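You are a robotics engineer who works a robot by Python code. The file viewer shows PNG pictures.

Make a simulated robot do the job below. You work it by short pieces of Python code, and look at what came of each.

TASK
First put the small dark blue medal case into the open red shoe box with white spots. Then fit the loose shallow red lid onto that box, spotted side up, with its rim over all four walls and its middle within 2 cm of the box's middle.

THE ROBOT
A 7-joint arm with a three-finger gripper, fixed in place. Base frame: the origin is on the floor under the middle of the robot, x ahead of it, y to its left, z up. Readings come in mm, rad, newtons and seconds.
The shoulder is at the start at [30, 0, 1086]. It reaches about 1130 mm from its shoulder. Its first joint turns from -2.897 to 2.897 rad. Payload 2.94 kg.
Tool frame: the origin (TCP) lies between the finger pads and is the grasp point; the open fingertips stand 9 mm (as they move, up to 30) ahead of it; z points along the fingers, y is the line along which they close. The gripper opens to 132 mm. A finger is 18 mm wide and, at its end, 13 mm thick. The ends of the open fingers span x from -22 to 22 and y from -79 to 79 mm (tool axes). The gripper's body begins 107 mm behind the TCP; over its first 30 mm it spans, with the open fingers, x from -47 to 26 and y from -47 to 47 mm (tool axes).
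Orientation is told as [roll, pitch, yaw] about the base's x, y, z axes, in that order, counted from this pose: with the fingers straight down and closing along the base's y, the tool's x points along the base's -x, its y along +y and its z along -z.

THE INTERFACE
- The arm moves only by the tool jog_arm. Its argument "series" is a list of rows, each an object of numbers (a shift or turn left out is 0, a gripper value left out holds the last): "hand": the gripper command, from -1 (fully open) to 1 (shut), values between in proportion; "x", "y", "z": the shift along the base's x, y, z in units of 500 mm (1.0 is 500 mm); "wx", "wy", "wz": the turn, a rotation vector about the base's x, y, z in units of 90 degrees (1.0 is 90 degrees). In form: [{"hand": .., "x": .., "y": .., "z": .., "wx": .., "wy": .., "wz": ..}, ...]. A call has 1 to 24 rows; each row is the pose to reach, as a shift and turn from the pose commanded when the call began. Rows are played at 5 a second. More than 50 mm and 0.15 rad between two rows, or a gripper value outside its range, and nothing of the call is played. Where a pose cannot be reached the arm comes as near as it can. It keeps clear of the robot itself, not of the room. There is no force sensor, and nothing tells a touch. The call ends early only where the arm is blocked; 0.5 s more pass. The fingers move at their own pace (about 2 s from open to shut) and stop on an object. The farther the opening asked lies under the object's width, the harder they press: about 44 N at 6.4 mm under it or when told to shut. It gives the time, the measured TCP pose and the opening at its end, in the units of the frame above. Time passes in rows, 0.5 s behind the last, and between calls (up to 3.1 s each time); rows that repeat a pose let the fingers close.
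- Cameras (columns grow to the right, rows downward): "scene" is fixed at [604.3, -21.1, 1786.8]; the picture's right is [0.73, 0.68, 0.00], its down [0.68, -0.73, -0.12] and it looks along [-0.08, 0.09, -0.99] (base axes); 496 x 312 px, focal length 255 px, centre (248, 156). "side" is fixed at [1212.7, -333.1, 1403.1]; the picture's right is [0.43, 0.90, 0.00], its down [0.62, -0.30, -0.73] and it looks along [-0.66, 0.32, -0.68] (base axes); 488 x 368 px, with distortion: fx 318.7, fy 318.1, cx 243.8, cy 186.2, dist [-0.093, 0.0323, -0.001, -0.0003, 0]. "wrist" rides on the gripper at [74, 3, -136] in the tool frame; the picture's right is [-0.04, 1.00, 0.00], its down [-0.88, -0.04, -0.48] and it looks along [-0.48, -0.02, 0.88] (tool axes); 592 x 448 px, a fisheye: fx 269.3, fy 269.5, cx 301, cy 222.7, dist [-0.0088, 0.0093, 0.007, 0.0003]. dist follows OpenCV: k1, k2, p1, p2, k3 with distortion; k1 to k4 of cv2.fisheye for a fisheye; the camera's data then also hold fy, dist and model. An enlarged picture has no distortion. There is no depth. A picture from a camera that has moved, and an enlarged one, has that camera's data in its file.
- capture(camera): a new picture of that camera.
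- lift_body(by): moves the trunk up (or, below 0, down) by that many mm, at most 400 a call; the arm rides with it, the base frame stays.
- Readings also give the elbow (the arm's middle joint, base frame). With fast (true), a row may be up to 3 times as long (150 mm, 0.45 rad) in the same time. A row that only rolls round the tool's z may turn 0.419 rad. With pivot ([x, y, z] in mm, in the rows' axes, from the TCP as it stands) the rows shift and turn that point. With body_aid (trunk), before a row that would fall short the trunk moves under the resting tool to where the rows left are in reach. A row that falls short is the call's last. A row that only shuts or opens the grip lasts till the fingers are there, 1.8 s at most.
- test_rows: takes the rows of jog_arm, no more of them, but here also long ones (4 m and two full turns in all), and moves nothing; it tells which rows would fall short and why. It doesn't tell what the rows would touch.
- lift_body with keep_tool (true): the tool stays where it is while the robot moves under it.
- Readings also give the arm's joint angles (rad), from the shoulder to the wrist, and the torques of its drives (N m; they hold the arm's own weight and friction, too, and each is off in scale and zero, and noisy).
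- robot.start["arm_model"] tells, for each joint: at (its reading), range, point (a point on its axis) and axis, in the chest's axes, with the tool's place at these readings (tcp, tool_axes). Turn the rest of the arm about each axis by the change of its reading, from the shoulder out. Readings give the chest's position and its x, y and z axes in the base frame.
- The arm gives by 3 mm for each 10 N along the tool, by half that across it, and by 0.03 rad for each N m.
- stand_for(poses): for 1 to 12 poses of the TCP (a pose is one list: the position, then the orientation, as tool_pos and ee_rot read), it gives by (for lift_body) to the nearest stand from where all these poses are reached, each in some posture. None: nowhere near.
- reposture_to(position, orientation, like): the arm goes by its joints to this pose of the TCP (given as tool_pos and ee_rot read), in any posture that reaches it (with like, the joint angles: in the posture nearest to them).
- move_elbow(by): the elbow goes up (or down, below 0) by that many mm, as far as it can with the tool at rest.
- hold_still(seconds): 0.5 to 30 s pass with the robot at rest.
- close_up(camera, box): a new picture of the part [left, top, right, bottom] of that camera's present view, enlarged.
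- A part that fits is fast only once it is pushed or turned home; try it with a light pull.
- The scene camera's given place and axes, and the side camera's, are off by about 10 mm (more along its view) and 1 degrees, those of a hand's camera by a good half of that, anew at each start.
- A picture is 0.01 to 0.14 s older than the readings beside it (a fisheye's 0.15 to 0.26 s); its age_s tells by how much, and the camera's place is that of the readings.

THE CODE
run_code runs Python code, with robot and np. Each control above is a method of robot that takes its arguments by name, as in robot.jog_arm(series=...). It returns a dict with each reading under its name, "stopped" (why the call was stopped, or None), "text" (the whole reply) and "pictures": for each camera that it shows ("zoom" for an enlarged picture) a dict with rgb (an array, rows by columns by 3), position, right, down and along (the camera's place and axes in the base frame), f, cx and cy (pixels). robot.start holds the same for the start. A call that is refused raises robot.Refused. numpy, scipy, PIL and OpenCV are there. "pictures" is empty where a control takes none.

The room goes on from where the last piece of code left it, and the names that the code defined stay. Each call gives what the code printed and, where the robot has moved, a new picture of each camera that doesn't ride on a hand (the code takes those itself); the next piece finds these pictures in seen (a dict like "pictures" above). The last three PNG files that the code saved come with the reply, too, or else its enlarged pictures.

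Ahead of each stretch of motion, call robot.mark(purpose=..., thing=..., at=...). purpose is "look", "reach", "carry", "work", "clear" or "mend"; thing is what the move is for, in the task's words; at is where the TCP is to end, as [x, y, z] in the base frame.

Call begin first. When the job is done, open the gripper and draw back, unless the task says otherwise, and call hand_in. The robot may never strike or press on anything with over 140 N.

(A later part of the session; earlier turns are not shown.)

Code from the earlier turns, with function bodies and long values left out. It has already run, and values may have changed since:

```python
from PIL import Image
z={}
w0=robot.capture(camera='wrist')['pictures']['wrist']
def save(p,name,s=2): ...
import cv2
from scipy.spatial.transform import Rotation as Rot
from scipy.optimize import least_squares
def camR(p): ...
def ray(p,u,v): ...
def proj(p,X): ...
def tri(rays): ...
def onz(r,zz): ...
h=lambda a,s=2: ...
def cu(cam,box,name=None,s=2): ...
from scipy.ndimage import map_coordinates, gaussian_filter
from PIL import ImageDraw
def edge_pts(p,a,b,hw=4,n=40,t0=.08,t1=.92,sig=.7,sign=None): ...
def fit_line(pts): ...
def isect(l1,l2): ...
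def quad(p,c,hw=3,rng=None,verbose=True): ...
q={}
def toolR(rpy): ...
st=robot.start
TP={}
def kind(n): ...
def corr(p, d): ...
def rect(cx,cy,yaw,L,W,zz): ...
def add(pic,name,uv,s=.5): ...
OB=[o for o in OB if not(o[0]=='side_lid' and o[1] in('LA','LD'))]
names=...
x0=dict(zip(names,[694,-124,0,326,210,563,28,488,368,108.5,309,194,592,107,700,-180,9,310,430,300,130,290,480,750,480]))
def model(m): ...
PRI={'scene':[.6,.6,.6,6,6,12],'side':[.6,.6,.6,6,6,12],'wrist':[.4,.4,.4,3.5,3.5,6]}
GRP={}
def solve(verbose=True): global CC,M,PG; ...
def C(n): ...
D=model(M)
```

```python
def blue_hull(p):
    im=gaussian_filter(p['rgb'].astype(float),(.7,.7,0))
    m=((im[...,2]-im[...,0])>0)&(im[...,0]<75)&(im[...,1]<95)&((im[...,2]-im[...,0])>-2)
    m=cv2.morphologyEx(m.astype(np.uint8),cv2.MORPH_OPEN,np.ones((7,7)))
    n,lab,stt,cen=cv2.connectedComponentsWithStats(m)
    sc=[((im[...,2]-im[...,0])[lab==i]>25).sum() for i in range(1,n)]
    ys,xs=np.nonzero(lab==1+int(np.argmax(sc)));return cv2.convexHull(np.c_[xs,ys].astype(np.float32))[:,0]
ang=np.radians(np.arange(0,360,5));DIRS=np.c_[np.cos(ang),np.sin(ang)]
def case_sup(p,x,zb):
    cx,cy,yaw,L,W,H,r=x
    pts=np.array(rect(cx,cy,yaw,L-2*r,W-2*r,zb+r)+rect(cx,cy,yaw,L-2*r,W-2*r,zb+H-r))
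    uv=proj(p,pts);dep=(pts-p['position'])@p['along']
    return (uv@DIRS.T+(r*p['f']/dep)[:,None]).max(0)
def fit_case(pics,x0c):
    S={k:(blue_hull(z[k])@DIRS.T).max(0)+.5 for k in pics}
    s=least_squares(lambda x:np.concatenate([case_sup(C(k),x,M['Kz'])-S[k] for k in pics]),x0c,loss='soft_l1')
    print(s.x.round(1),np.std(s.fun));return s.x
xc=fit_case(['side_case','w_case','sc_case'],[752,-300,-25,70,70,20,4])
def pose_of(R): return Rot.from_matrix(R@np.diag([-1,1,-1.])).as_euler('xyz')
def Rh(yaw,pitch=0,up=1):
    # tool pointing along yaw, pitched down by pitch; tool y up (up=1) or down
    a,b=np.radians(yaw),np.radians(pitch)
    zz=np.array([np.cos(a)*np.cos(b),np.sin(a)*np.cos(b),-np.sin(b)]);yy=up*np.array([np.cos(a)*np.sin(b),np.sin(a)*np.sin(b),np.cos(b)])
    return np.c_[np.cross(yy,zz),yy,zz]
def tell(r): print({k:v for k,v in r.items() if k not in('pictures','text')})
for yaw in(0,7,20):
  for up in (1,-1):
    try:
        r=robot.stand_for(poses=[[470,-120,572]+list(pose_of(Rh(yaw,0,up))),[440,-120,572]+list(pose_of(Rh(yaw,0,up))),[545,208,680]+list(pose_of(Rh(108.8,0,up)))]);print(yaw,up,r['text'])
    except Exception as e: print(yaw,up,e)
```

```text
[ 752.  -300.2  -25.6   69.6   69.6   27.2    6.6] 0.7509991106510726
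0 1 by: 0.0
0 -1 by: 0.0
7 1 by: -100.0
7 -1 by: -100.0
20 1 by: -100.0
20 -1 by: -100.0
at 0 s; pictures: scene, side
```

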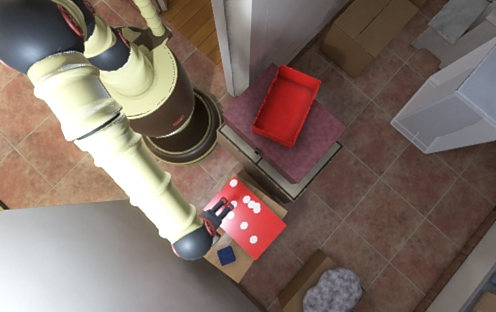

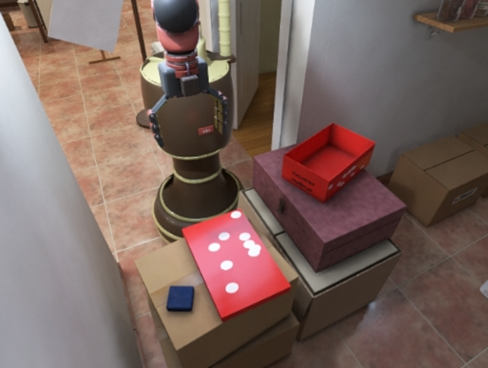

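```python
AM=st['arm_model'];Q0=np.array(AM['at']);RNG=np.array(AM['range'])
def fk(qq,chest=None,allp=False):
    chest=np.array(st['chest position']) if chest is None else chest
    CA=np.array(st['chest axes']).T
    R=np.eye(3);t=np.zeros(3);pts=[]
    for i in range(7):
        p=np.array(AM['point'][i]);pts.append(CA@(R@p+t)+chest)
        Ri=Rot.from_rotvec(np.array(AM['axis'][i])*(qq[i]-Q0[i])).as_matrix()
        t=R@(p-Ri@p)+t;R=R@Ri
    X=CA@(R@np.array(AM['tcp'])+t)+chest;RR=CA@R@np.array(AM['tool_axes']).T
    return (X,RR,pts) if allp else (X,RR)
def ik(X,R,q0,dz=0):
    ch=np.array(st['chest position'])+[0,0,dz]
    def f(qq):
        x,r=fk(qq,ch);return np.r_[x-X,300*Rot.from_matrix(r@R.T).as_rotvec(),.3*(qq-q0)]
    s=least_squares(f,np.clip(q0,RNG[:,0]+1e-3,RNG[:,1]-1e-3),bounds=(RNG[:,0],RNG[:,1]));return s.x,np.linalg.norm(s.fun[:6])
print(fk(Q0))
CMD=[np.array(st['tool_pos']),toolR([0,0,0])]
def row(X,R,hand=None,base=None):
    b=base or CMD
    d=(np.array(X)-b[0])/500;w=Rot.from_matrix(R@b[1].T).as_rotvec()/(np.pi/2)
    r=dict(x=float(d[0]),y=float(d[1]),z=float(d[2]),wx=float(w[0]),wy=float(w[1]),wz=float(w[2]))
    if hand is not None: r['hand']=float(hand)
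    return r
def Rd(yaw,lean=0,ldir=0):
    # fingers down, yawed; leaned so that the fingers point toward ldir
    ax=np.array([np.sin(np.radians(ldir)),-np.cos(np.radians(ldir)),0])
    return Rot.from_rotvec(ax*np.radians(lean)).as_matrix()@toolR([0,0,np.radians(yaw)])
T=lambda L:print(robot.test_rows(series=[row(*a) for a in L])['text'])
T([([752,-300,700],Rd(-25.6)),([752,-300,585],Rd(-25.6)),([752,-300,780],Rd(-25.6)),([500,340,800],Rd(18.8)),([500,340,610],Rd(18.8))])
for yaw in(0,7,20):
  for up in(1,-1):
    print(yaw,up);T([([520,-120,720],Rh(yaw,60,up)),([460,-120,640],Rh(yaw,20,up)),([450,-120,572],Rh(yaw,0,up)),([480,-120,572],Rh(yaw,0,up)),([500,-120,760],Rh(yaw,0,up)),([550,0,780],Rh(55,0,up)),([545,208,760],Rh(108.8,0,up)),([545,208,675],Rh(108.8,0,up))])
```

```text
(array([ 599.04927, -166.77123,  987.15758]), array([[-1.00003854e+00, -1.41000000e-06,  3.50000000e-03],
       [ 2.46000000e-06,  1.00000009e+00,  0.00000000e+00],
       [-3.50000000e-03,  0.00000000e+00, -1.00003863e+00]]))
every row is in reach
0 1
every row is in reach
0 -1
would fall short: row 7, 8 (row 7: joint 5 at its end (1 is at the shoulder); short by 94.0 mm and 2.461 rad; another posture of the arm reaches the last pose; with body_aid the robot looks for a place from which the rows are in reach)
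7 1
every row is in reach
7 -1
would fall short: row 1, 2, 3, 4, 5, 6, 7, 8 (row 1: joint 3, 7 at its end (1 is at the shoulder); short by 22.0 mm and 0.14 rad; another posture of the arm reaches the last pose; with body_aid the robot looks for a place from which the rows are in reach)
20 1
every row is in reach
20 -1
would fall short: row 1, 2, 3, 4, 5, 6, 7, 8 (row 1: joint 3, 7 at its end (1 is at the shoulder); short by 30.0 mm and 0.209 rad; another posture of the arm reaches the last pose; with body_aid the robot looks for a place from which the rows are in reach)
at 0 s; pictures: scene, side
```

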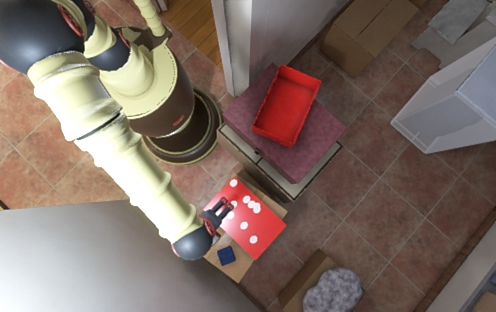

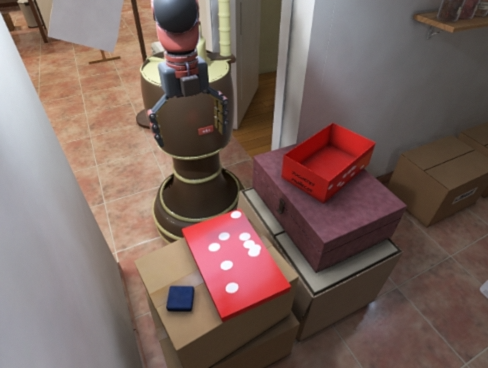

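```python
from scipy.interpolate import CubicSpline, PchipInterpolator
from scipy.spatial.transform import RotationSpline
HAND=[-1.]
g2h=lambda g:1-g/66.
def path(wps,step=42,astep=.13,ease=(True,True),start=None,hand0=None,nmin=2):
    # wps: (pos,R[,hand]); smooth curve through them, eased at the ends
    s0=start or CMD
    Xs=[np.array(s0[0],float)]+[np.array(w[0],float) for w in wps];Rs=[s0[1]]+[w[1] for w in wps]
    Hs=[HAND[0] if hand0 is None else hand0]
    for w in wps: Hs.append(w[2] if len(w)>2 and w[2] is not None else Hs[-1])
    u=[0]
    for i in range(1,len(Xs)):
        u.append(u[-1]+max(np.linalg.norm(Xs[i]-Xs[i-1])/step,Rot.from_matrix(Rs[i]@Rs[i-1].T).magnitude()/astep,1e-3))
    fx=PchipInterpolator(u,np.array(Xs));fh=PchipInterpolator(u,Hs)
    rv=[Rot.from_matrix(R@Rs[0].T).as_rotvec() for R in Rs];fr=PchipInterpolator(u,np.array(rv))
    uu=np.linspace(0,u[-1],600);XX=fx(uu);RR=Rot.from_rotvec(fr(uu))
    ds=np.maximum(np.linalg.norm(np.diff(XX,axis=0),axis=1)/step,(RR[1:]*RR[:-1].inv()).magnitude()/astep)
    S=np.r_[0,np.cumsum(ds+1e-9)]
    a=[.35,.7] if ease[0] else [];b=[.7,.4,.15] if ease[1] else []
    n=max(int(np.ceil(S[-1]-sum(a)-sum(b))),0);v=np.array(a+[1]*n+b) if (a or b or n) else np.ones(nmin)
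    ss=np.cumsum(v)/v.sum()*S[-1];ut=np.interp(ss,S,uu)
    return [(fx(t),Rot.from_rotvec(fr(t)).as_matrix()@Rs[0],float(np.clip(fh(t),-1,1))) for t in ut]
LOG=[]
def play(P,test=True,**kw):
    global last
    if test:
        idx=np.unique(np.linspace(0,len(P)-1,min(24,len(P))).round().astype(int))
        t=robot.test_rows(series=[row(*P[i]) for i in idx])['text']
        if 'every row' not in t: print('NOT PLAYED',t);return None
    for i in range(0,len(P),24):
        ch=P[i:i+24]
        last=robot.jog_arm(series=[row(*p) for p in ch],**kw)
        CMD[0],CMD[1]=np.array(ch[-1][0]),ch[-1][1];HAND[0]=ch[-1][2]
        LOG.append({k:v for k,v in last.items() if k!='pictures'})
        if last['stopped']: print('STOPPED',last['text']);break
    e=Rot.from_matrix(toolR(last['ee_rot'])@CMD[1].T).as_rotvec()
    print(len(P),'rows; t',last['time'],'pos',last['tool_pos'],'err',(last['tool_pos']-CMD[0]).round(1),np.degrees(e).round(2),'gap',last['finger_gap'],'\n q',last['joint angles'],'tau',last['joint torques'],'chest',last['chest position'])
    return last
pre=np.array([752,-300,665.])
robot.mark(purpose='reach',thing='small dark blue medal case',at=[752,-300,583])
r=play(path([([735,-285,790],Rd(-22),g2h(104)),(pre,Rd(-25.6),g2h(96))]))
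print(r['text'])
z['w1']=robot.capture(camera='wrist')['pictures']['wrist'];save(z['w1'],'w1')
```

```text
13 rows; t 4.5 pos [751.2, -298.7, 667.6] err [-0.8  1.3  2.6] [-0.    0.26  0.1 ] gap 96.7 
 q [0.393, 1.136, 0.288, 0.836, 0.002, 0.878, 0.052] tau [0.41, -41.78, -26.73, -12.62, -0.11, 0.19, 0.15] chest [7.9, -1.8, 1085.9]
time: 4.5
tool_pos: [751.2, -298.7, 667.6]
ee_rot: [-0.002, 0.004, -0.445]
finger_gap: 96.7
joint angles: [0.393, 1.136, 0.288, 0.836, 0.002, 0.878, 0.052]
joint torques: [0.41, -41.78, -26.73, -12.62, -0.11, 0.19, 0.15]
elbow: [429.5, -163.9, 1174.2]
joints allow a turn about the tool's z of: [2.967, -2.967]
trunk travel left (down, up): [-150.0, 390.0]
chest position: [7.9, -1.8, 1085.9]
chest axes: [[1.0, 0.0, -0.0065], [0.0, 1.0, 0.0015], [0.0065, -0.0015, 1.0]]
at 5 s; pictures: scene, side, w1.png
```

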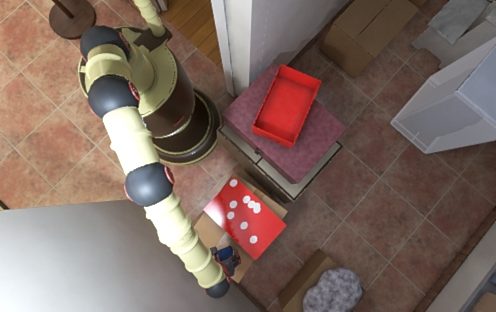

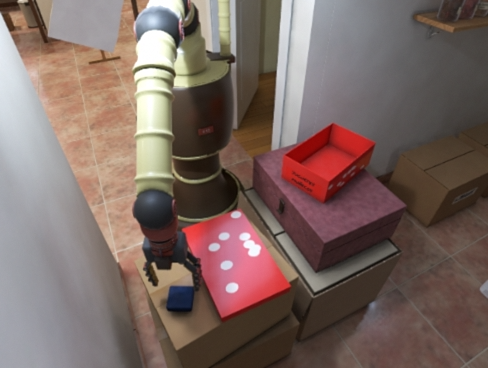

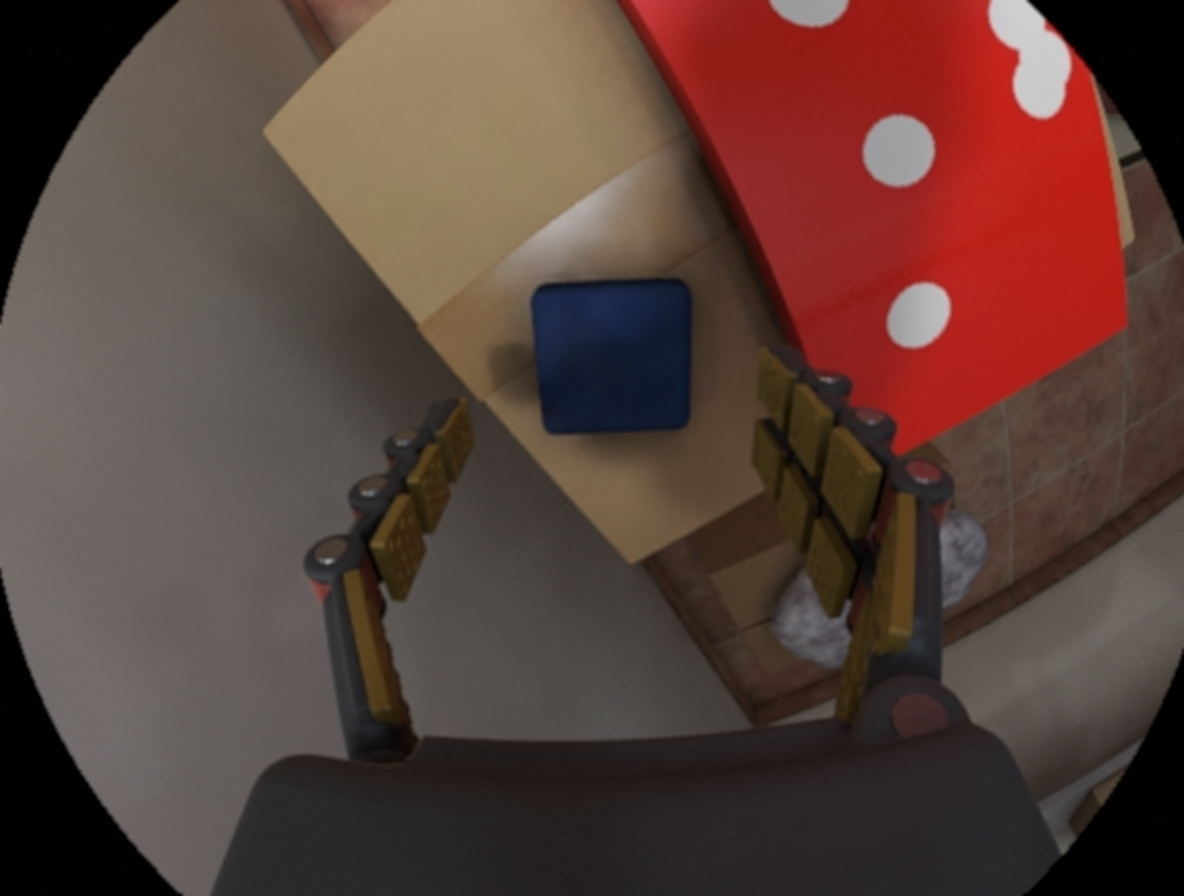

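```python
print({a:b for a,b in z['w1'].items() if a!='rgb'})
cu('wrist',[190,110,420,300],'w1_c')
cu('wrist',[370,30,580,250],'w1_l')
cu('side',[130,225,220,310],'side_g1')
for k in['w1','w1_c','w1_l']: GRP[k]='g1'
```

```text
{'position': array([ 685.6, -264.3,  803.6]), 'right': array([ 0.4717,  0.8818, -0.0014]), 'down': array([ 0.7769, -0.4148,  0.4737]), 'along': array([ 0.4171, -0.2245, -0.8807]), 'f': 269.3, 'cx': 301.0, 'cy': 222.7, 'fy': 269.5, 'dist': array([-0.0088,  0.0093,  0.007 ,  0.0003]), 'model': 'fisheye', 'age_s': 0.228}
at 5 s; pictures: w1_c.png, w1_l.png, side_g1.png
```

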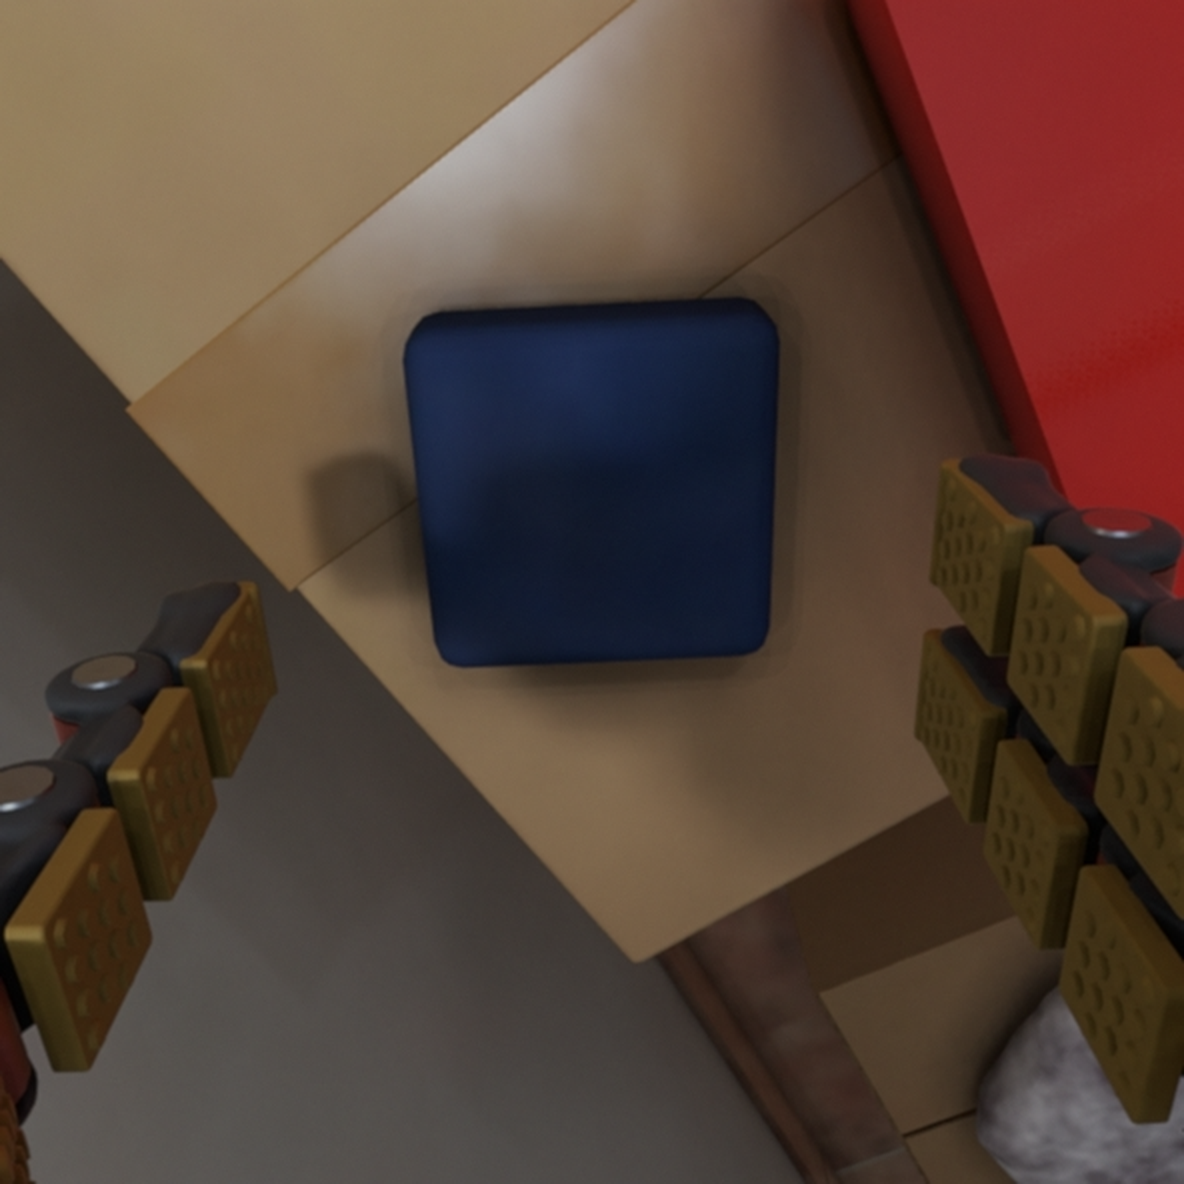

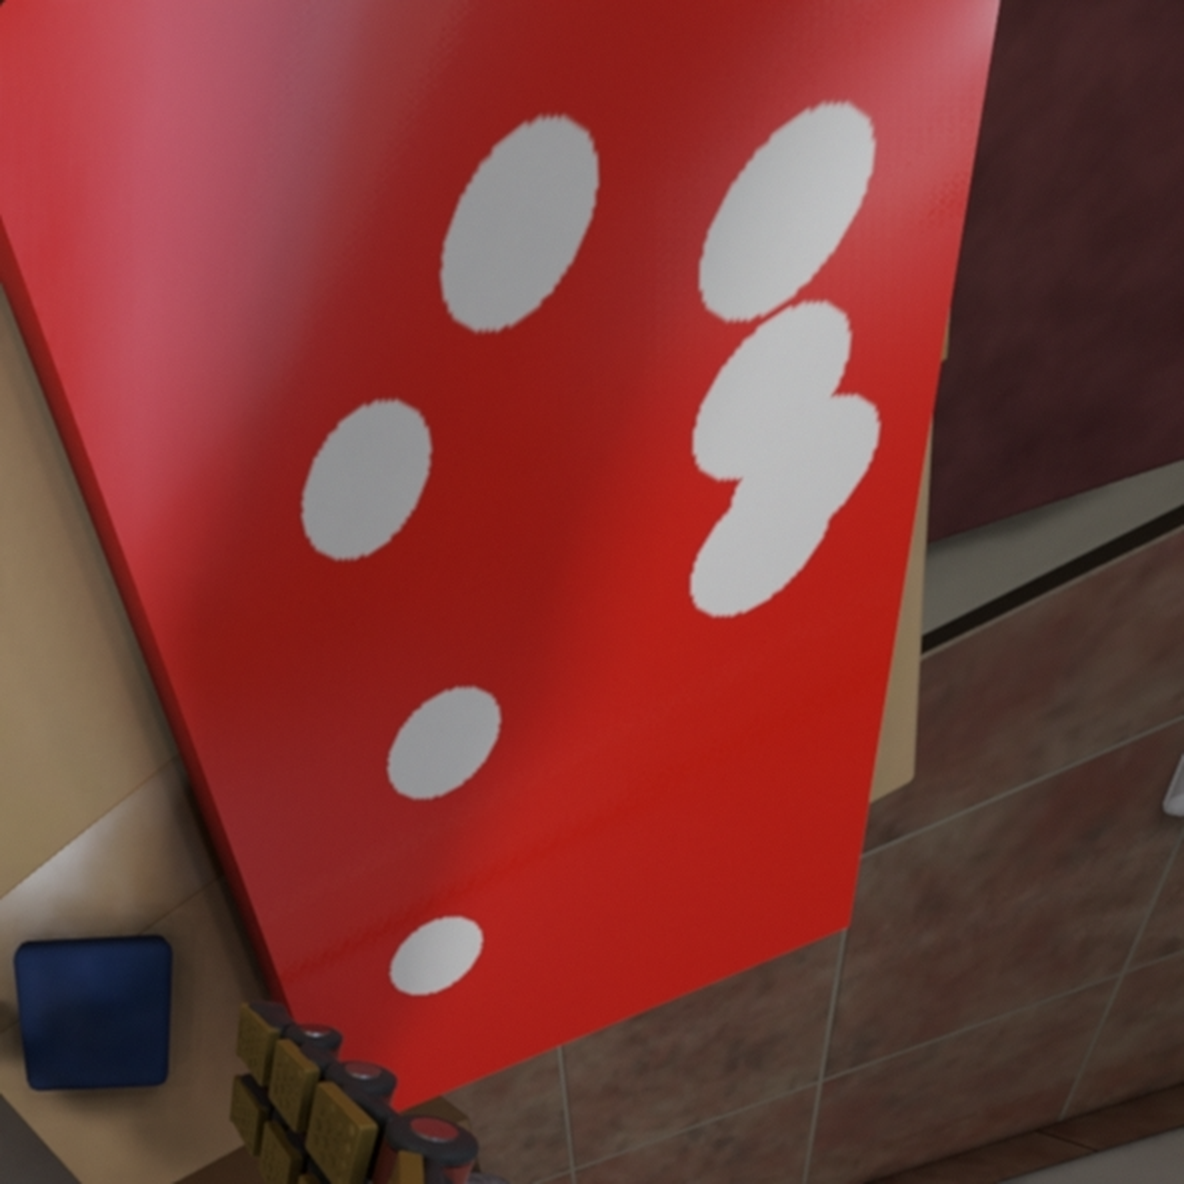

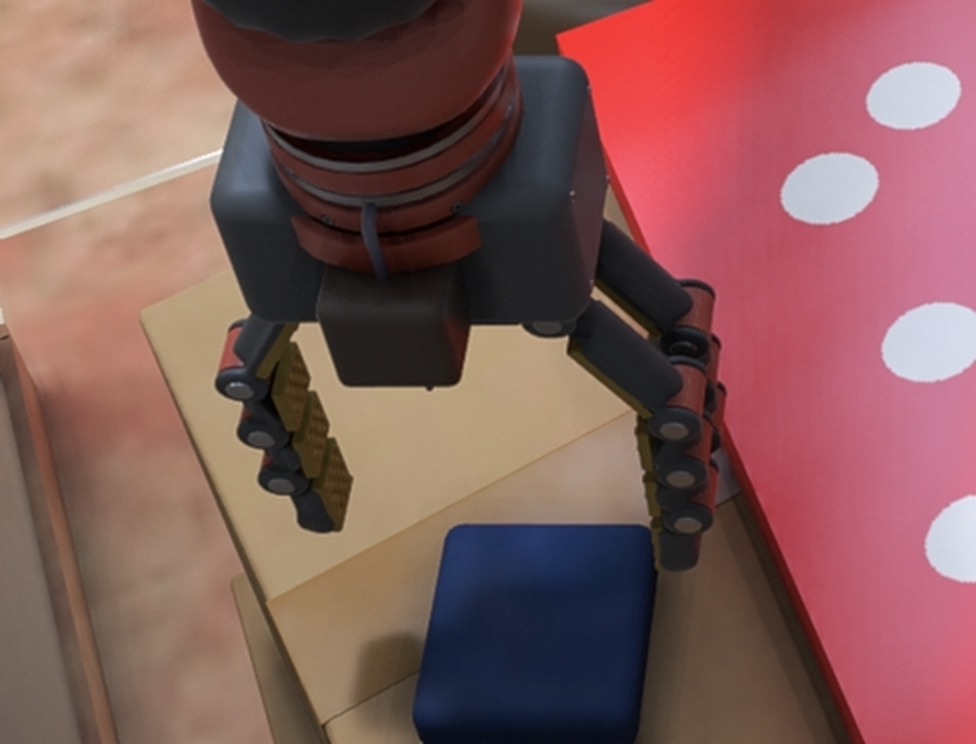

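```python
def lidframe(m):
    a=np.radians(m['Lyaw']);return np.array([m['Lx'],m['Ly'],m['Kz']+m['Lh']]),np.array([[np.cos(a),-np.sin(a),0],[np.sin(a),np.cos(a),0],[0,0,1]])
def rays(p,uv):
    assert not p.get('model')
    d=np.c_[(uv[:,0]-p['cx'])/p['f'],(uv[:,1]-p['cy'])/p['f'],np.ones(len(uv))]@camR(p);return d
def spot_obs(p,X,R,rad=18):
    # centre (pixel) of the white spot near X on the plane with axes R, from edge points fitted by a circle in that plane
    im=gaussian_filter(p['rgb'].astype(float)[...,1],.6)
    c=np.zeros(2)
    for it in range(3):
        pts=[]
        for a in np.radians(np.arange(0,360,10)):
            rr=np.arange(rad-8,rad+8,.2);e=np.array([np.cos(a),np.sin(a)]);pl=c+rr[:,None]*e
            uv=proj(p,X+pl@R[:,:2].T)
            if uv.min()<1 or uv[:,0].max()>im.shape[1]-2 or uv[:,1].max()>im.shape[0]-2: continue
            pr=map_coordinates(im,[uv[:,1],uv[:,0]],order=1);hi=pr[:10].mean();lo=pr[-10:].mean()
            if hi-lo<35 or pr[:10].std()>12: continue
            i=np.argmax(pr<(hi+lo)/2)
            if i==0: continue
            f=(pr[i-1]-(hi+lo)/2)/(pr[i-1]-pr[i]);pts.append(c+(rr[i-1]+.2*f)*e)
        if len(pts)<14: return None
        pts=np.array(pts);s=least_squares(lambda x:np.linalg.norm(pts-x[:2],axis=1)-x[2],[*c,rad],loss='cauchy',f_scale=.4);c=s.x[:2]
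    if len(pts)<24 or np.median(np.abs(s.fun))>.6: return None
    return proj(p,X+R[:,:2]@c)[0],s.x[2],c
o,R=lidframe(M)
SP={}
for n,a in zip(['S1','S2','S3','S4','S5','S6'],[(932,373),(660,895),(687,761),(885,604),(760,545),(665,607)]):
    X=onz(ray(C('w_lid'),*h(a)),o[2]);l=R.T@(X-o);x0[n+'u'],x0[n+'v']=l[:2];SP[n]=1
TOOLPT={}
def extra_model(m,D):
    o,R=lidframe(m)
    for n in SP: D[n]=o+R@[m[n+'u'],m[n+'v'],0]
    for n,(pic,fn) in TOOLPT.items(): D[n]=TP[pic][0]+TP[pic][1]@fn(m)
M.update(x0);D=model(M)
cu('scene',[200,172,292,264],'sc_lid2',1)
for pic in['w_lid','w1_l','side_lid','sc_lid2','side_carton']:
    for n in SP:
        s=spot_obs(C(pic),D[n],R)
        if s: add(pic,n,s[0],.3 if pic!='w1_l' else .5);print(pic,n,s[0].round(1),round(s[1],1),s[2].round(1))
add('w1','K1',h((263,131)),.5);add('w1_c','K4',h((638,964)),1.5);add('w1_l','K3',h((914,777)),1);add('w1_l','LC',h((849,926)),.6);add('w1_l','LD',h((399,1110)),1)
add('side_g1','K1',h((140,315)),1);add('side_g1','LA',h((556,34)),.7);add('w1_c','K4',h((638,964)),1.5)
def tool_from_cam(p):
    Rt=camR(p).T@camR(w0)@toolR(st['ee_rot']);tc=toolR(st['ee_rot']).T@(w0['position']-st['tool_pos'])
    return p['position']-Rt@tc,Rt
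TP['w1_c']=tool_from_cam(z['w1_c']);print(TP['w1_c'][0],pose_of(TP['w1_c'][1]))
x0['tip96']=22.;x0['pw']=8.5
def tp(pic,tag,gap,tipf,uvs,s):
    for i,((sy,xc_,sx),uv) in enumerate(zip([(-1,0,1),(-1,0,-1),(1,13,1),(1,13,-1),(1,-13,1),(1,-13,-1)],uvs)):
        if uv is None: continue
        n=f'T{tag}{i}';TOOLPT[n]=(pic,lambda m,sy=sy,xc_=xc_,sx=sx:np.array([xc_+sx*m['pw'],sy*gap/2,tipf(m)]));add(pic,n,h(uv),s)
tp('w_lid','a',132,lambda m:9,[(196,875),(225,975),(1132,745),(1113,860),(1103,912),(1087,1005)],2.5)
tp('w1_c','b',96.4,lambda m:m['tip96'],[(257,583),(277,692),(943,462),(931,580),(926,632),(916,738)],2.5)
solve()
xc=fit_case(['side_case','w_case','sc_case','w1_c'],xc)
```

```text
w_lid S2 [330.  447.1] 16.3 [-0.2  0.3]
side_lid S1 [258.7  60.3] 16.3 [-0.6 -1.1]
sc_lid2 S4 [250.7  93.5] 17.7 [ 2.2 -0.2]
side_carton S1 [279.5  30.5] 16.4 [-1.  -1.3]
side_carton S2 [271.  187.3] 16.1 [-0.3 -0.2]
side_carton S6 [233.4  99.7] 16.0 [-0.3 -0.7]
[ 751.0731303  -300.49755245  668.06577979] [-0.00156152  0.00275599 -0.44956786]
code6:64: RuntimeWarning: invalid value encountered in sqrt
  M,CC,PG=un(s.x);sd=np.sqrt(np.diag(np.linalg.pinv(s.jac.T@s.jac)))
cost 117.99570378037001 176
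{'Lx': (698.3, 0.8), 'Ly': (-117.9, 0.6), 'Lyaw': (0.2, 0.2), 'LL': (328.5, 0.8), 'LW': (208.8, 0.6), 'Kz': (558.9, 1.5), 'Lh': (31.1, 0.6), 'Bx': (490.5, 1.8), 'By': (381.8, 1.9), 'Byaw': (108.8, 0.2), 'BL': (315.8, 1.1), 'BW': (198.4, 0.6), 'Cz': (581.0, 1.7), 'Bh': (108.8, 0.6), 'Kx': (698.3, 0.8), 'Ky': (-178.0, 0.6), 'Kyaw': (7.2, 0.2), 'KL': (316.5, 1.0), 'KW': (395.4, 1.2), 'C1x': (282.5, 1.8), 'C1y': (165.0, 1.9), 'C2x': (282.0, 2.5), 'C2y': (528.0, 2.9), 'C3x': (772.5, 2.7), 'C3y': (530.0, 2.8), 'S1u': (-145.6, 0.6), 'S1v': (78.6, 0.5), 'S2u': (96.2, 0.4), 'S2v': (-44.8, 0.3), 'S3u': (-115.6, nan), 'S3v': (18.3, 0.0), 'S4u': (-47.0, 0.5), 'S4v': (65.1, 0.5), 'S5u': (-651.1, nan), 'S5v': (-487.4, nan), 'S6u': (-53.5, 0.6), 'S6v': (-37.4, 0.5), 'tip96': (22.7, 1.2), 'pw': (8.7, 0.2)}
{'scene': [0.71, 0.37, -0.14, 9.8, 7.74, 2.81], 'side': [0.02, -0.0, 0.03, 6.46, 3.57, 10.77], 'wrist': [-0.2, -0.08, 0.41, -4.66, 0.22, -2.32]}
{'g0': [-0.05, -0.07, 0.03, 0.12, 0.02, -0.09], 'g1': [0.03, 0.07, -0.0, -0.21, -0.02, 0.07]}
   side_lid LD [-0.2 -1.5]
   side_lid lD [-1.3  1.5]
   side_lid lC [0.5 1.4]
   sc_box2 b4 [-1.8 -0.4]
   w1_l LD [-30.5  12.7]
[ 755.9 -301.1  -25.7   69.6   69.3   26.2    6.4] 0.7299413902150209
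at 5 s; pictures: sc_lid2.png
```

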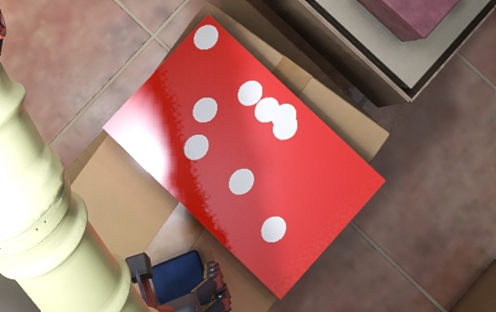

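```python
def spot_obs(p,X,R,rad=16.5):
    im=gaussian_filter(p['rgb'].astype(float)[...,1],.6)
    c=np.zeros(2)
    for it in range(3):
        pts=[]
        for a in np.radians(np.arange(0,360,8)):
            rr=np.arange(rad-9,rad+7,.2);e=np.array([np.cos(a),np.sin(a)]);pl=c+rr[:,None]*e
            uv=proj(p,X+pl@R[:,:2].T)
            if uv.min()<1 or uv[:,0].max()>im.shape[1]-2 or uv[:,1].max()>im.shape[0]-2: continue
            pr=map_coordinates(im,[uv[:,1],uv[:,0]],order=1);hi=pr[:10].mean();lo=pr[-10:].mean()
            if hi-lo<35 or pr[:10].std()>12: continue
            i=np.argmax(pr<(hi+lo)/2)
            if i==0: continue
            f=(pr[i-1]-(hi+lo)/2)/(pr[i-1]-pr[i]);pts.append(c+(rr[i-1]+.2*f)*e)
        if len(pts)<18: return None
        pts=np.array(pts);s=least_squares(lambda x:(np.linalg.norm((pts-x[:2])/x[2:],axis=1)-1)*rad,[*c,rad,rad],loss='cauchy',f_scale=.4);c=s.x[:2]
    if len(pts)<30 or np.median(np.abs(s.fun))>.8: return None
    return proj(p,X+R[:,:2]@c)[0],s.x[2:],c
OB=[o for o in OB if not(o[1] in SP or (o[0],o[1])==('w1_l','LD'))]
o,R=lidframe(M)
for n,a in zip(['S1','S2','S3','S4','S5','S6'],[(932,373),(660,895),(687,761),(885,604),(760,545),(665,607)]):
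    X=onz(ray(C('w_lid'),*h(a)),o[2]);l=R.T@(X-o);x0[n+'u'],x0[n+'v']=l[:2]
M.update(x0);D=model(M)
for pic in['w_lid','w1_l','side_lid','sc_lid2','side_carton']:
    for n in SP:
        s=spot_obs(C(pic),D[n],R)
        if s: add(pic,n,s[0],.3 if pic!='w1_l' else .5);print(pic,n,s[0].round(1),s[1].round(1),s[2].round(1))
solve()
xc=fit_case(['side_case','w_case','sc_case','w1_c'],xc)
```

```text
w_lid S1 [465.3 186.5] [15.2 18.3] [ 0.2 -0.4]
w_lid S2 [329.9 447.1] [15.5 18.3] [-0.2  0.2]
w_lid S3 [343.3 380.2] [15.5 18.6] [-0.1  0. ]
w_lid S4 [442.1 302.2] [15.3 18.3] [ 0.4 -0.2]
w_lid S5 [379.7 272.8] [15.3 18.2] [ 0.4 -0.1]
w_lid S6 [332.3 303.7] [15.4 18.2] [0.4 0. ]
w1_l S2 [217.5 478.1] [15.4 18.2] [ 0.5 -0.1]
w1_l S3 [221.1 372.2] [15.4 18.6] [ 0.3 -0.1]
w1_l S4 [391.5 108.5] [15.2 18.1] [0.8 0.2]
w1_l S5 [258.3 114.6] [15.2 18.1] [0.4 0.1]
w1_l S6 [182.2 241.5] [15.3 18.1] [ 0.5 -0.1]
side_lid S1 [258.9  60.3] [15.5 18.1] [-0.6 -0.7]
side_lid S2 [249.2 235.8] [15.3 18.1] [-0.2  0.1]
side_lid S3 [236.4 180.8] [15.4 18.5] [-0.4 -0.1]
side_lid S4 [279.7 112.4] [15.2 18.1] [ 0.  -0.2]
side_lid S5 [230.7 111.7] [15.3 18. ] [-0.  -0.3]
side_lid S6 [207.2 137.6] [15.3 18. ] [-0.1 -0.3]
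sc_lid2 S1 [205.6  36.8] [15.3 18.3] [ 0.2 -0.6]
sc_lid2 S2 [273.2 228.8] [15.4 18.1] [0.1 0.3]
sc_lid2 S3 [241.  181.2] [15.4 18.6] [ 0.1 -0. ]
sc_lid2 S4 [249.7  92.7] [15.3 18.2] [ 0.4 -0.3]
sc_lid2 S5 [204.6 109.5] [15.3 18.2] [ 0.5 -0.3]
sc_lid2 S6 [195.9 146.7] [15.3 18.2] [ 0.5 -0.3]
side_carton S1 [279.7  30.5] [15.6 18. ] [-0.9 -0.7]
side_carton S2 [271.1 187.3] [15.3 18.1] [-0.3  0.1]
side_carton S3 [259.7 138.2] [15.4 18.5] [-0.5 -0.1]
side_carton S4 [298.3  77.1] [15.1 18. ] [-0.1 -0.2]
side_carton S5 [254.6  76.4] [15.3 18.1] [-0.2 -0.3]
side_carton S6 [233.5  99.6] [15.3 18. ] [-0.2 -0.3]
cost 41.486308471314416 220
{'Lx': (698.8, 0.7), 'Ly': (-118.2, 0.5), 'Lyaw': (0.1, 0.1), 'LL': (328.5, 0.7), 'LW': (208.9, 0.5), 'Kz': (559.0, 1.4), 'Lh': (31.3, 0.6), 'Bx': (491.3, 1.7), 'By': (382.2, 1.7), 'Byaw': (108.7, 0.1), 'BL': (315.9, 1.0), 'BW': (198.5, 0.6), 'Cz': (580.3, 1.5), 'Bh': (108.8, 0.6), 'Kx': (698.6, 0.7), 'Ky': (-178.2, 0.5), 'Kyaw': (7.2, 0.2), 'KL': (316.4, 0.9), 'KW': (395.2, 1.1), 'C1x': (283.0, 1.6), 'C1y': (165.3, 1.8), 'C2x': (283.0, 2.3), 'C2y': (528.4, 2.8), 'C3x': (773.8, 2.6), 'C3y': (530.2, 2.6), 'S1u': (-144.8, 0.4), 'S1v': (79.1, 0.3), 'S2u': (96.3, 0.3), 'S2v': (-44.8, 0.2), 'S3u': (22.5, 0.2), 'S3v': (-28.7, 0.2), 'S4u': (-48.9, 0.2), 'S4v': (65.1, 0.2), 'S5u': (-78.4, 0.3), 'S5v': (7.0, 0.2), 'S6u': (-53.0, 0.2), 'S6v': (-37.0, 0.2), 'tip96': (22.7, 1.1), 'pw': (8.7, 0.2)}
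{'scene': [0.66, 0.41, -0.07, 9.43, 7.07, 2.55], 'side': [-0.0, 0.06, 0.08, 5.75, 3.81, 10.81], 'wrist': [-0.28, -0.11, 0.43, -4.58, -0.05, -2.36]}
{'g0': [-0.03, -0.08, 0.04, 0.12, 0.09, -0.13], 'g1': [0.02, 0.08, -0.01, -0.2, -0.09, 0.11]}
   side_lid LD [-0.3 -1.5]
   side_lid lD [-1.4  1.6]
   sc_box2 b4 [-1.9 -0.5]
[ 756.2 -301.4  -25.8   69.9   69.5   26.1    6.7] 0.6657222509359219
at 5 s; pictures: none, as the robot has not moved
```

```python
robot.mark(purpose='reach',thing='small dark blue medal case',at=[756,-301,592])
g=np.array([757.0,-301.6,589.5])
P_=path([(g+[-.5,0,40],Rd(-25.8),g2h(90)),(g,Rd(-25.8),g2h(88))],step=25)
P_+=[(g,Rd(-25.8),g2h(88)),(g,Rd(-25.8),g2h(58))]
r=play(P_)
z['w2']=robot.capture(camera='wrist')['pictures']['wrist']
cu('wrist',[210,130,400,300],'w2_c');cu('side',[140,250,220,325],'side_g2')
print(tool_from_cam(z['w2'])[0])
```

```text
8 rows; t 7.4 pos [761.5, -300.9, 605.5] err [ 4.5  0.7 16. ] [ 1.22 -1.29  0.26] gap 59.7 
 q [0.401, 1.306, 0.248, 0.705, 0.04, 0.869, 0.019] tau [0.62, -22.9, -13.06, -6.27, -0.95, -1.42, 0.46] chest [2.6, -0.3, 1085.4]
[ 759.92276455 -303.42526858  605.81019162]
at 7 s; pictures: scene, side, w2_c.png, side_g2.png
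```

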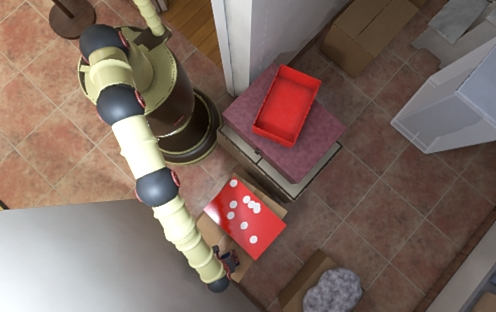

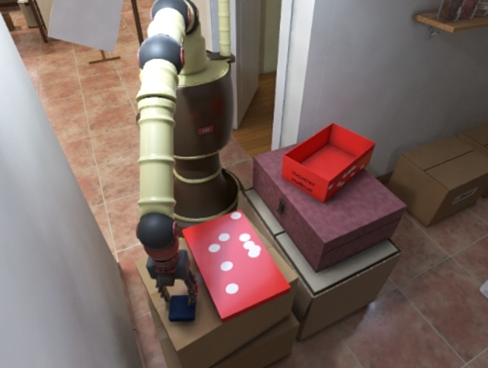

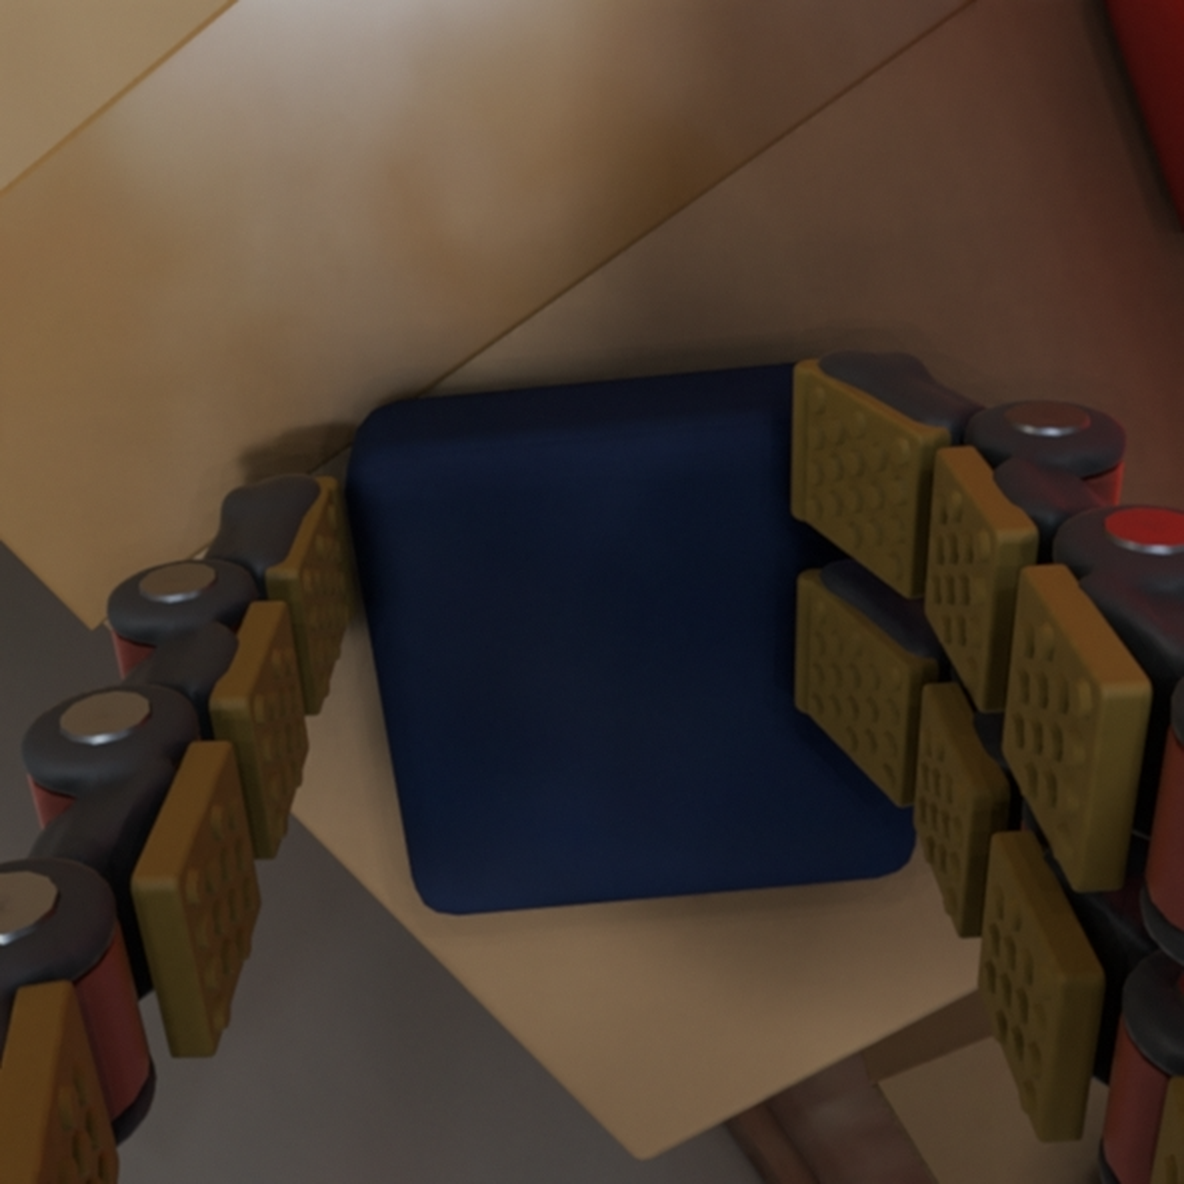

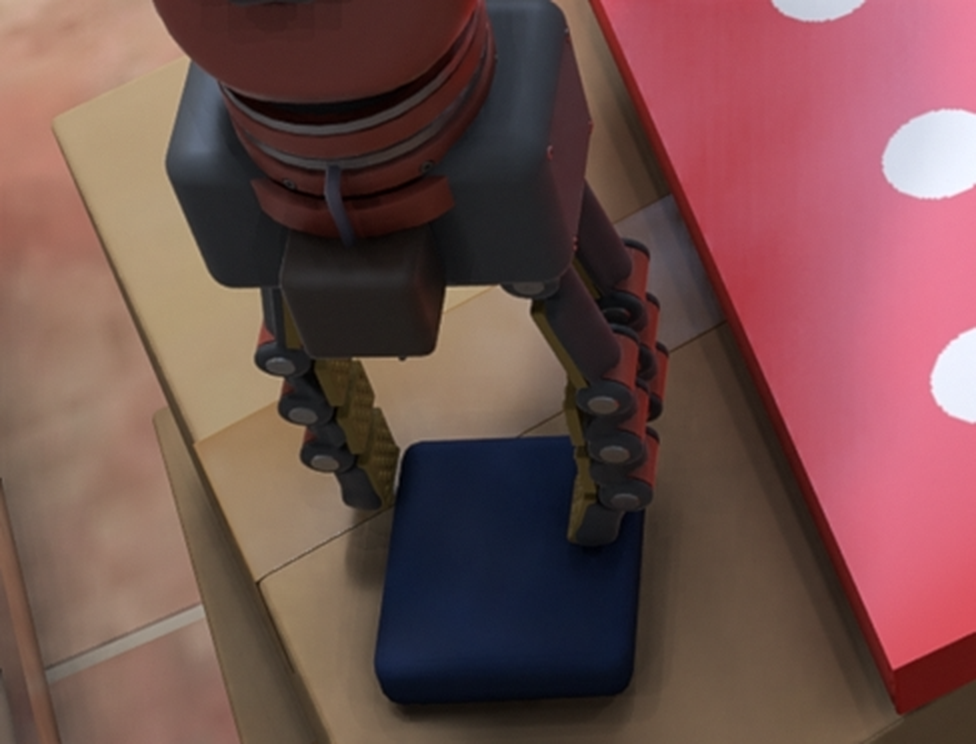

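```python
print(last['text'])
for p in P_: print(np.round(p[0],1),round(66*(1-p[2]),1))
GRP['w2_c']='g2'
TP['w2_c']=tool_from_cam(z['w2_c']);print(TP['w2_c'][0],np.degrees(pose_of(TP['w2_c'][1])))
def overlay(n,polys,name=None,s=2,cam=None):
    p=cam or C(n);im=Image.fromarray(z[n]['rgb']);im=im.resize((im.width*s,im.height*s),Image.LANCZOS);d=ImageDraw.Draw(im)
    for pl,col in polys:
        pl=np.array(pl,float);pp=np.concatenate([np.linspace(pl[i],pl[(i+1)%len(pl)],12) for i in range(len(pl))])
        uv=(proj(p,pp)+.5)*s-.5;d.line([tuple(a) for a in uv],fill=col,width=1)
    im.save((name or n+'_o')+'.png')
def pads(X,R,gap,tip): return [([X+R@[xc_+sx*8.7,sy*gap/2,zz] for sx,zz in[(1,tip),(-1,tip),(-1,tip-25),(1,tip-25)]],'cyan') for sy,xc_ in[(-1,0),(1,13),(1,-13)]]
D=model(M)
pol=[(rect(*xc[:5],M['Kz']+xc[5]-3),'yellow'),([D[k] for k in['K1','K2','K3','K4']],'lime'),([D[k] for k in['LA','LB','LC','LD']],'lime')]
overlay('w2_c',pol+pads(*TP['w2_c'],59.7,29));overlay('side_g2',pol+pads(*TP['w2_c'],59.7,29));overlay('side_g1',pol+pads(*TP['w1_c'],96.4,22.7))
```

```text
time: 7.4
tool_pos: [761.5, -300.9, 605.5]
ee_rot: [0.029, -0.011, -0.446]
finger_gap: 59.7
joint angles: [0.401, 1.306, 0.248, 0.705, 0.04, 0.869, 0.019]
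joint torques: [0.62, -22.9, -13.06, -6.27, -0.95, -1.42, 0.46]
elbow: [438.9, -170.4, 1106.0]
joints allow a turn about the tool's z of: [2.967, -2.967]
trunk travel left (down, up): [-150.0, 390.0]
chest position: [2.6, -0.3, 1085.4]
chest axes: [[1.0, -0.0002, -0.0023], [0.0002, 1.0, 0.0003], [0.0023, -0.0003, 1.0]]
[ 753.4 -300.5  657.1] 94.3
[ 755.7 -301.4  641.2] 91.4
[ 756.7 -301.6  618.2] 89.2
[ 756.9 -301.6  602.1] 88.3
[ 757.  -301.6  592.9] 88.0
[ 757.  -301.6  589.5] 88.0
[ 757.  -301.6  589.5] 88.0
[ 757.  -301.6  589.5] 58.0
[ 759.92276455 -303.42526858  605.81019162] [  1.74996218  -0.45837952 -25.68349524]
at 7 s; pictures: w2_c_o.png, side_g2_o.png, side_g1_o.png
```

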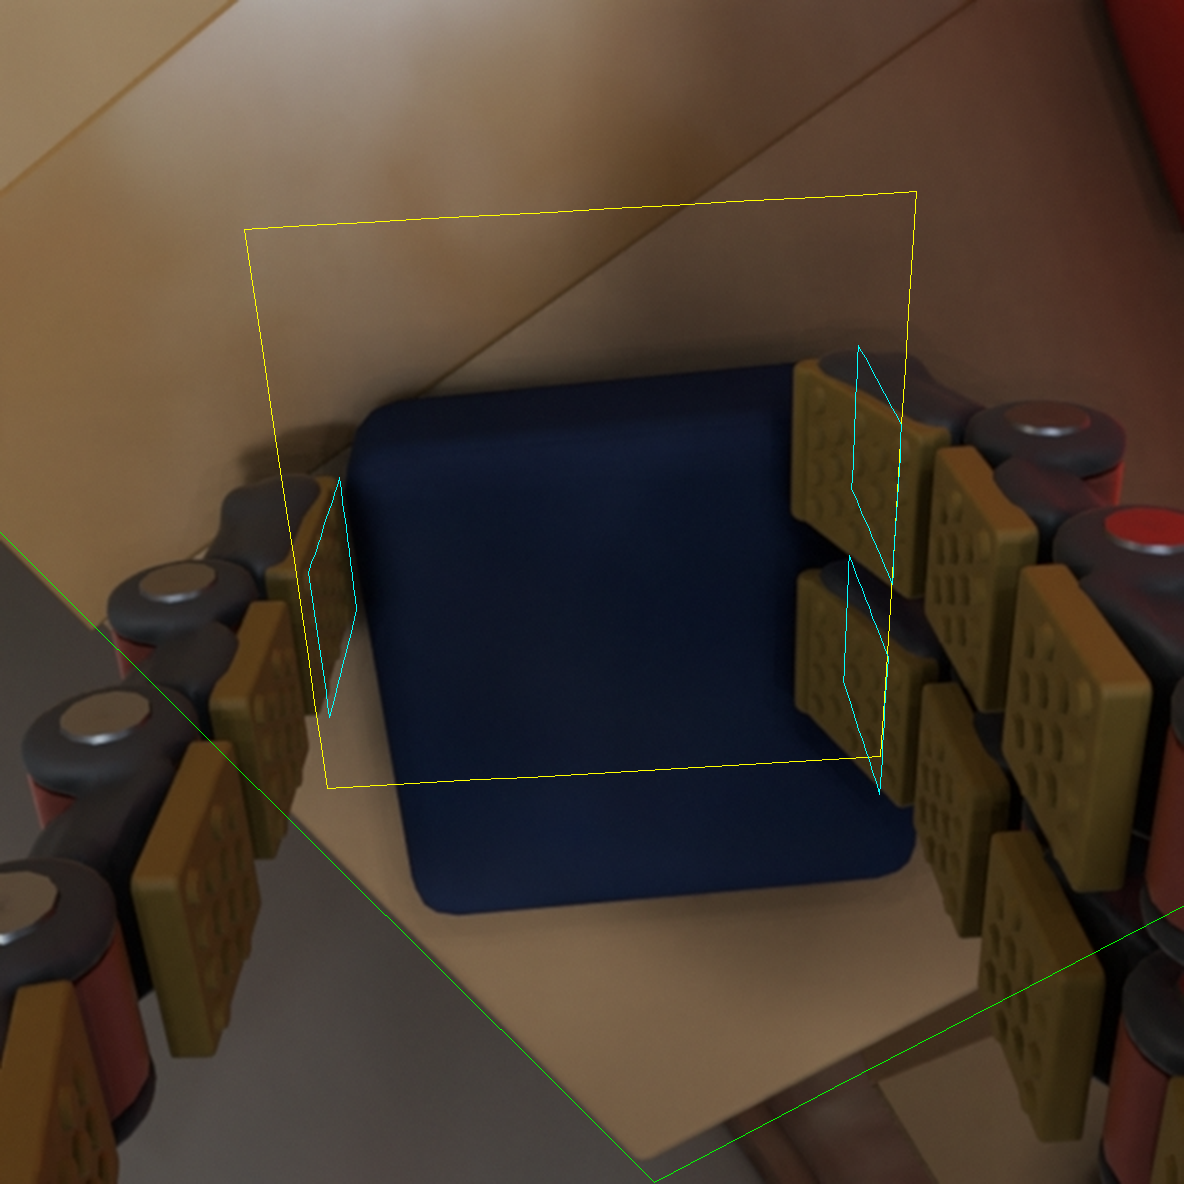

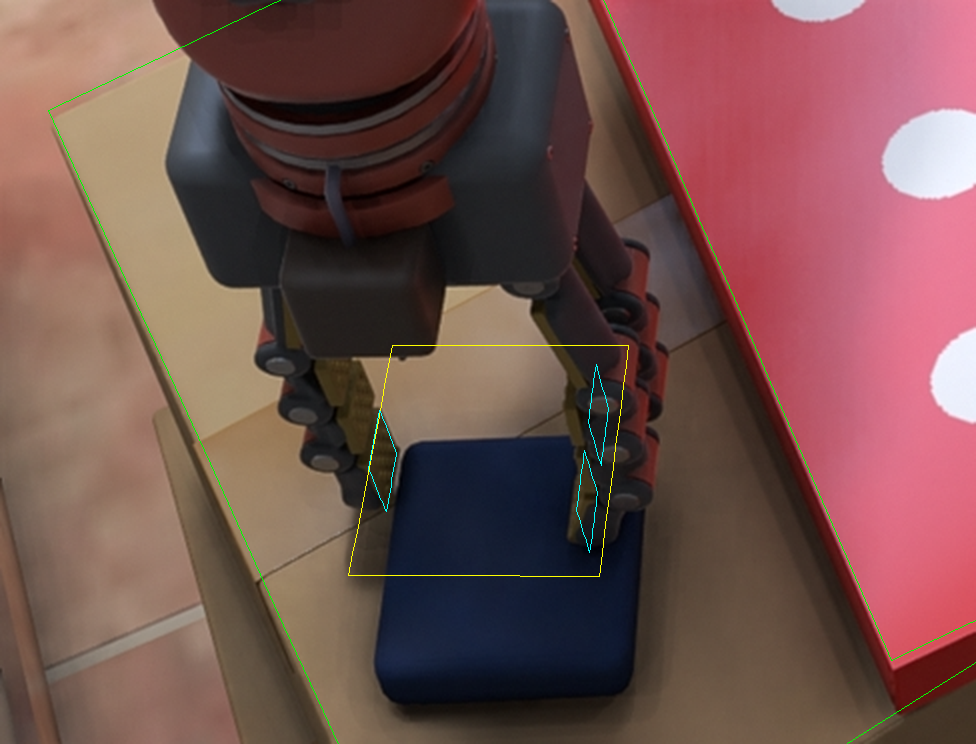

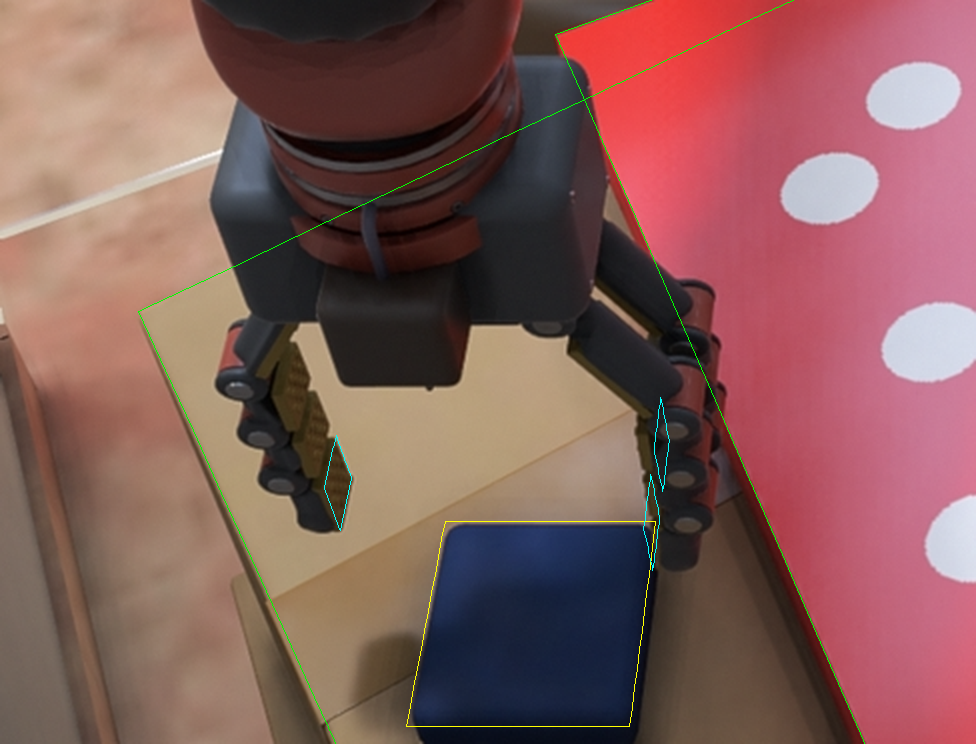

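```python
def fit_case_pose(pics,x0c):
    S={k:(blue_hull(z[k])@DIRS.T).max(0)+.5 for k in pics}
    s=least_squares(lambda x:np.concatenate([case_sup(C(k),np.r_[x,xc[3:]],M['Kz'])-S[k] for k in pics]),x0c,loss='cauchy')
    print(pics,s.x.round(1),np.median(np.abs(s.fun)));return s.x
for pics in(['side_g2'],['w2_c'],['side_g2','w2_c']): xn=fit_case_pose(pics,[785,-306,-25])
```

```text
['side_g2'] [ 784.5 -305.3  -23.6] 0.5805691904043613
['w2_c'] [ 781.8 -313.4  -12.4] 6.69233858734836
['side_g2', 'w2_c'] [ 784.2 -305.5  -23.2] 6.718749157489626
at 7 s; pictures: none, as the robot has not moved
```

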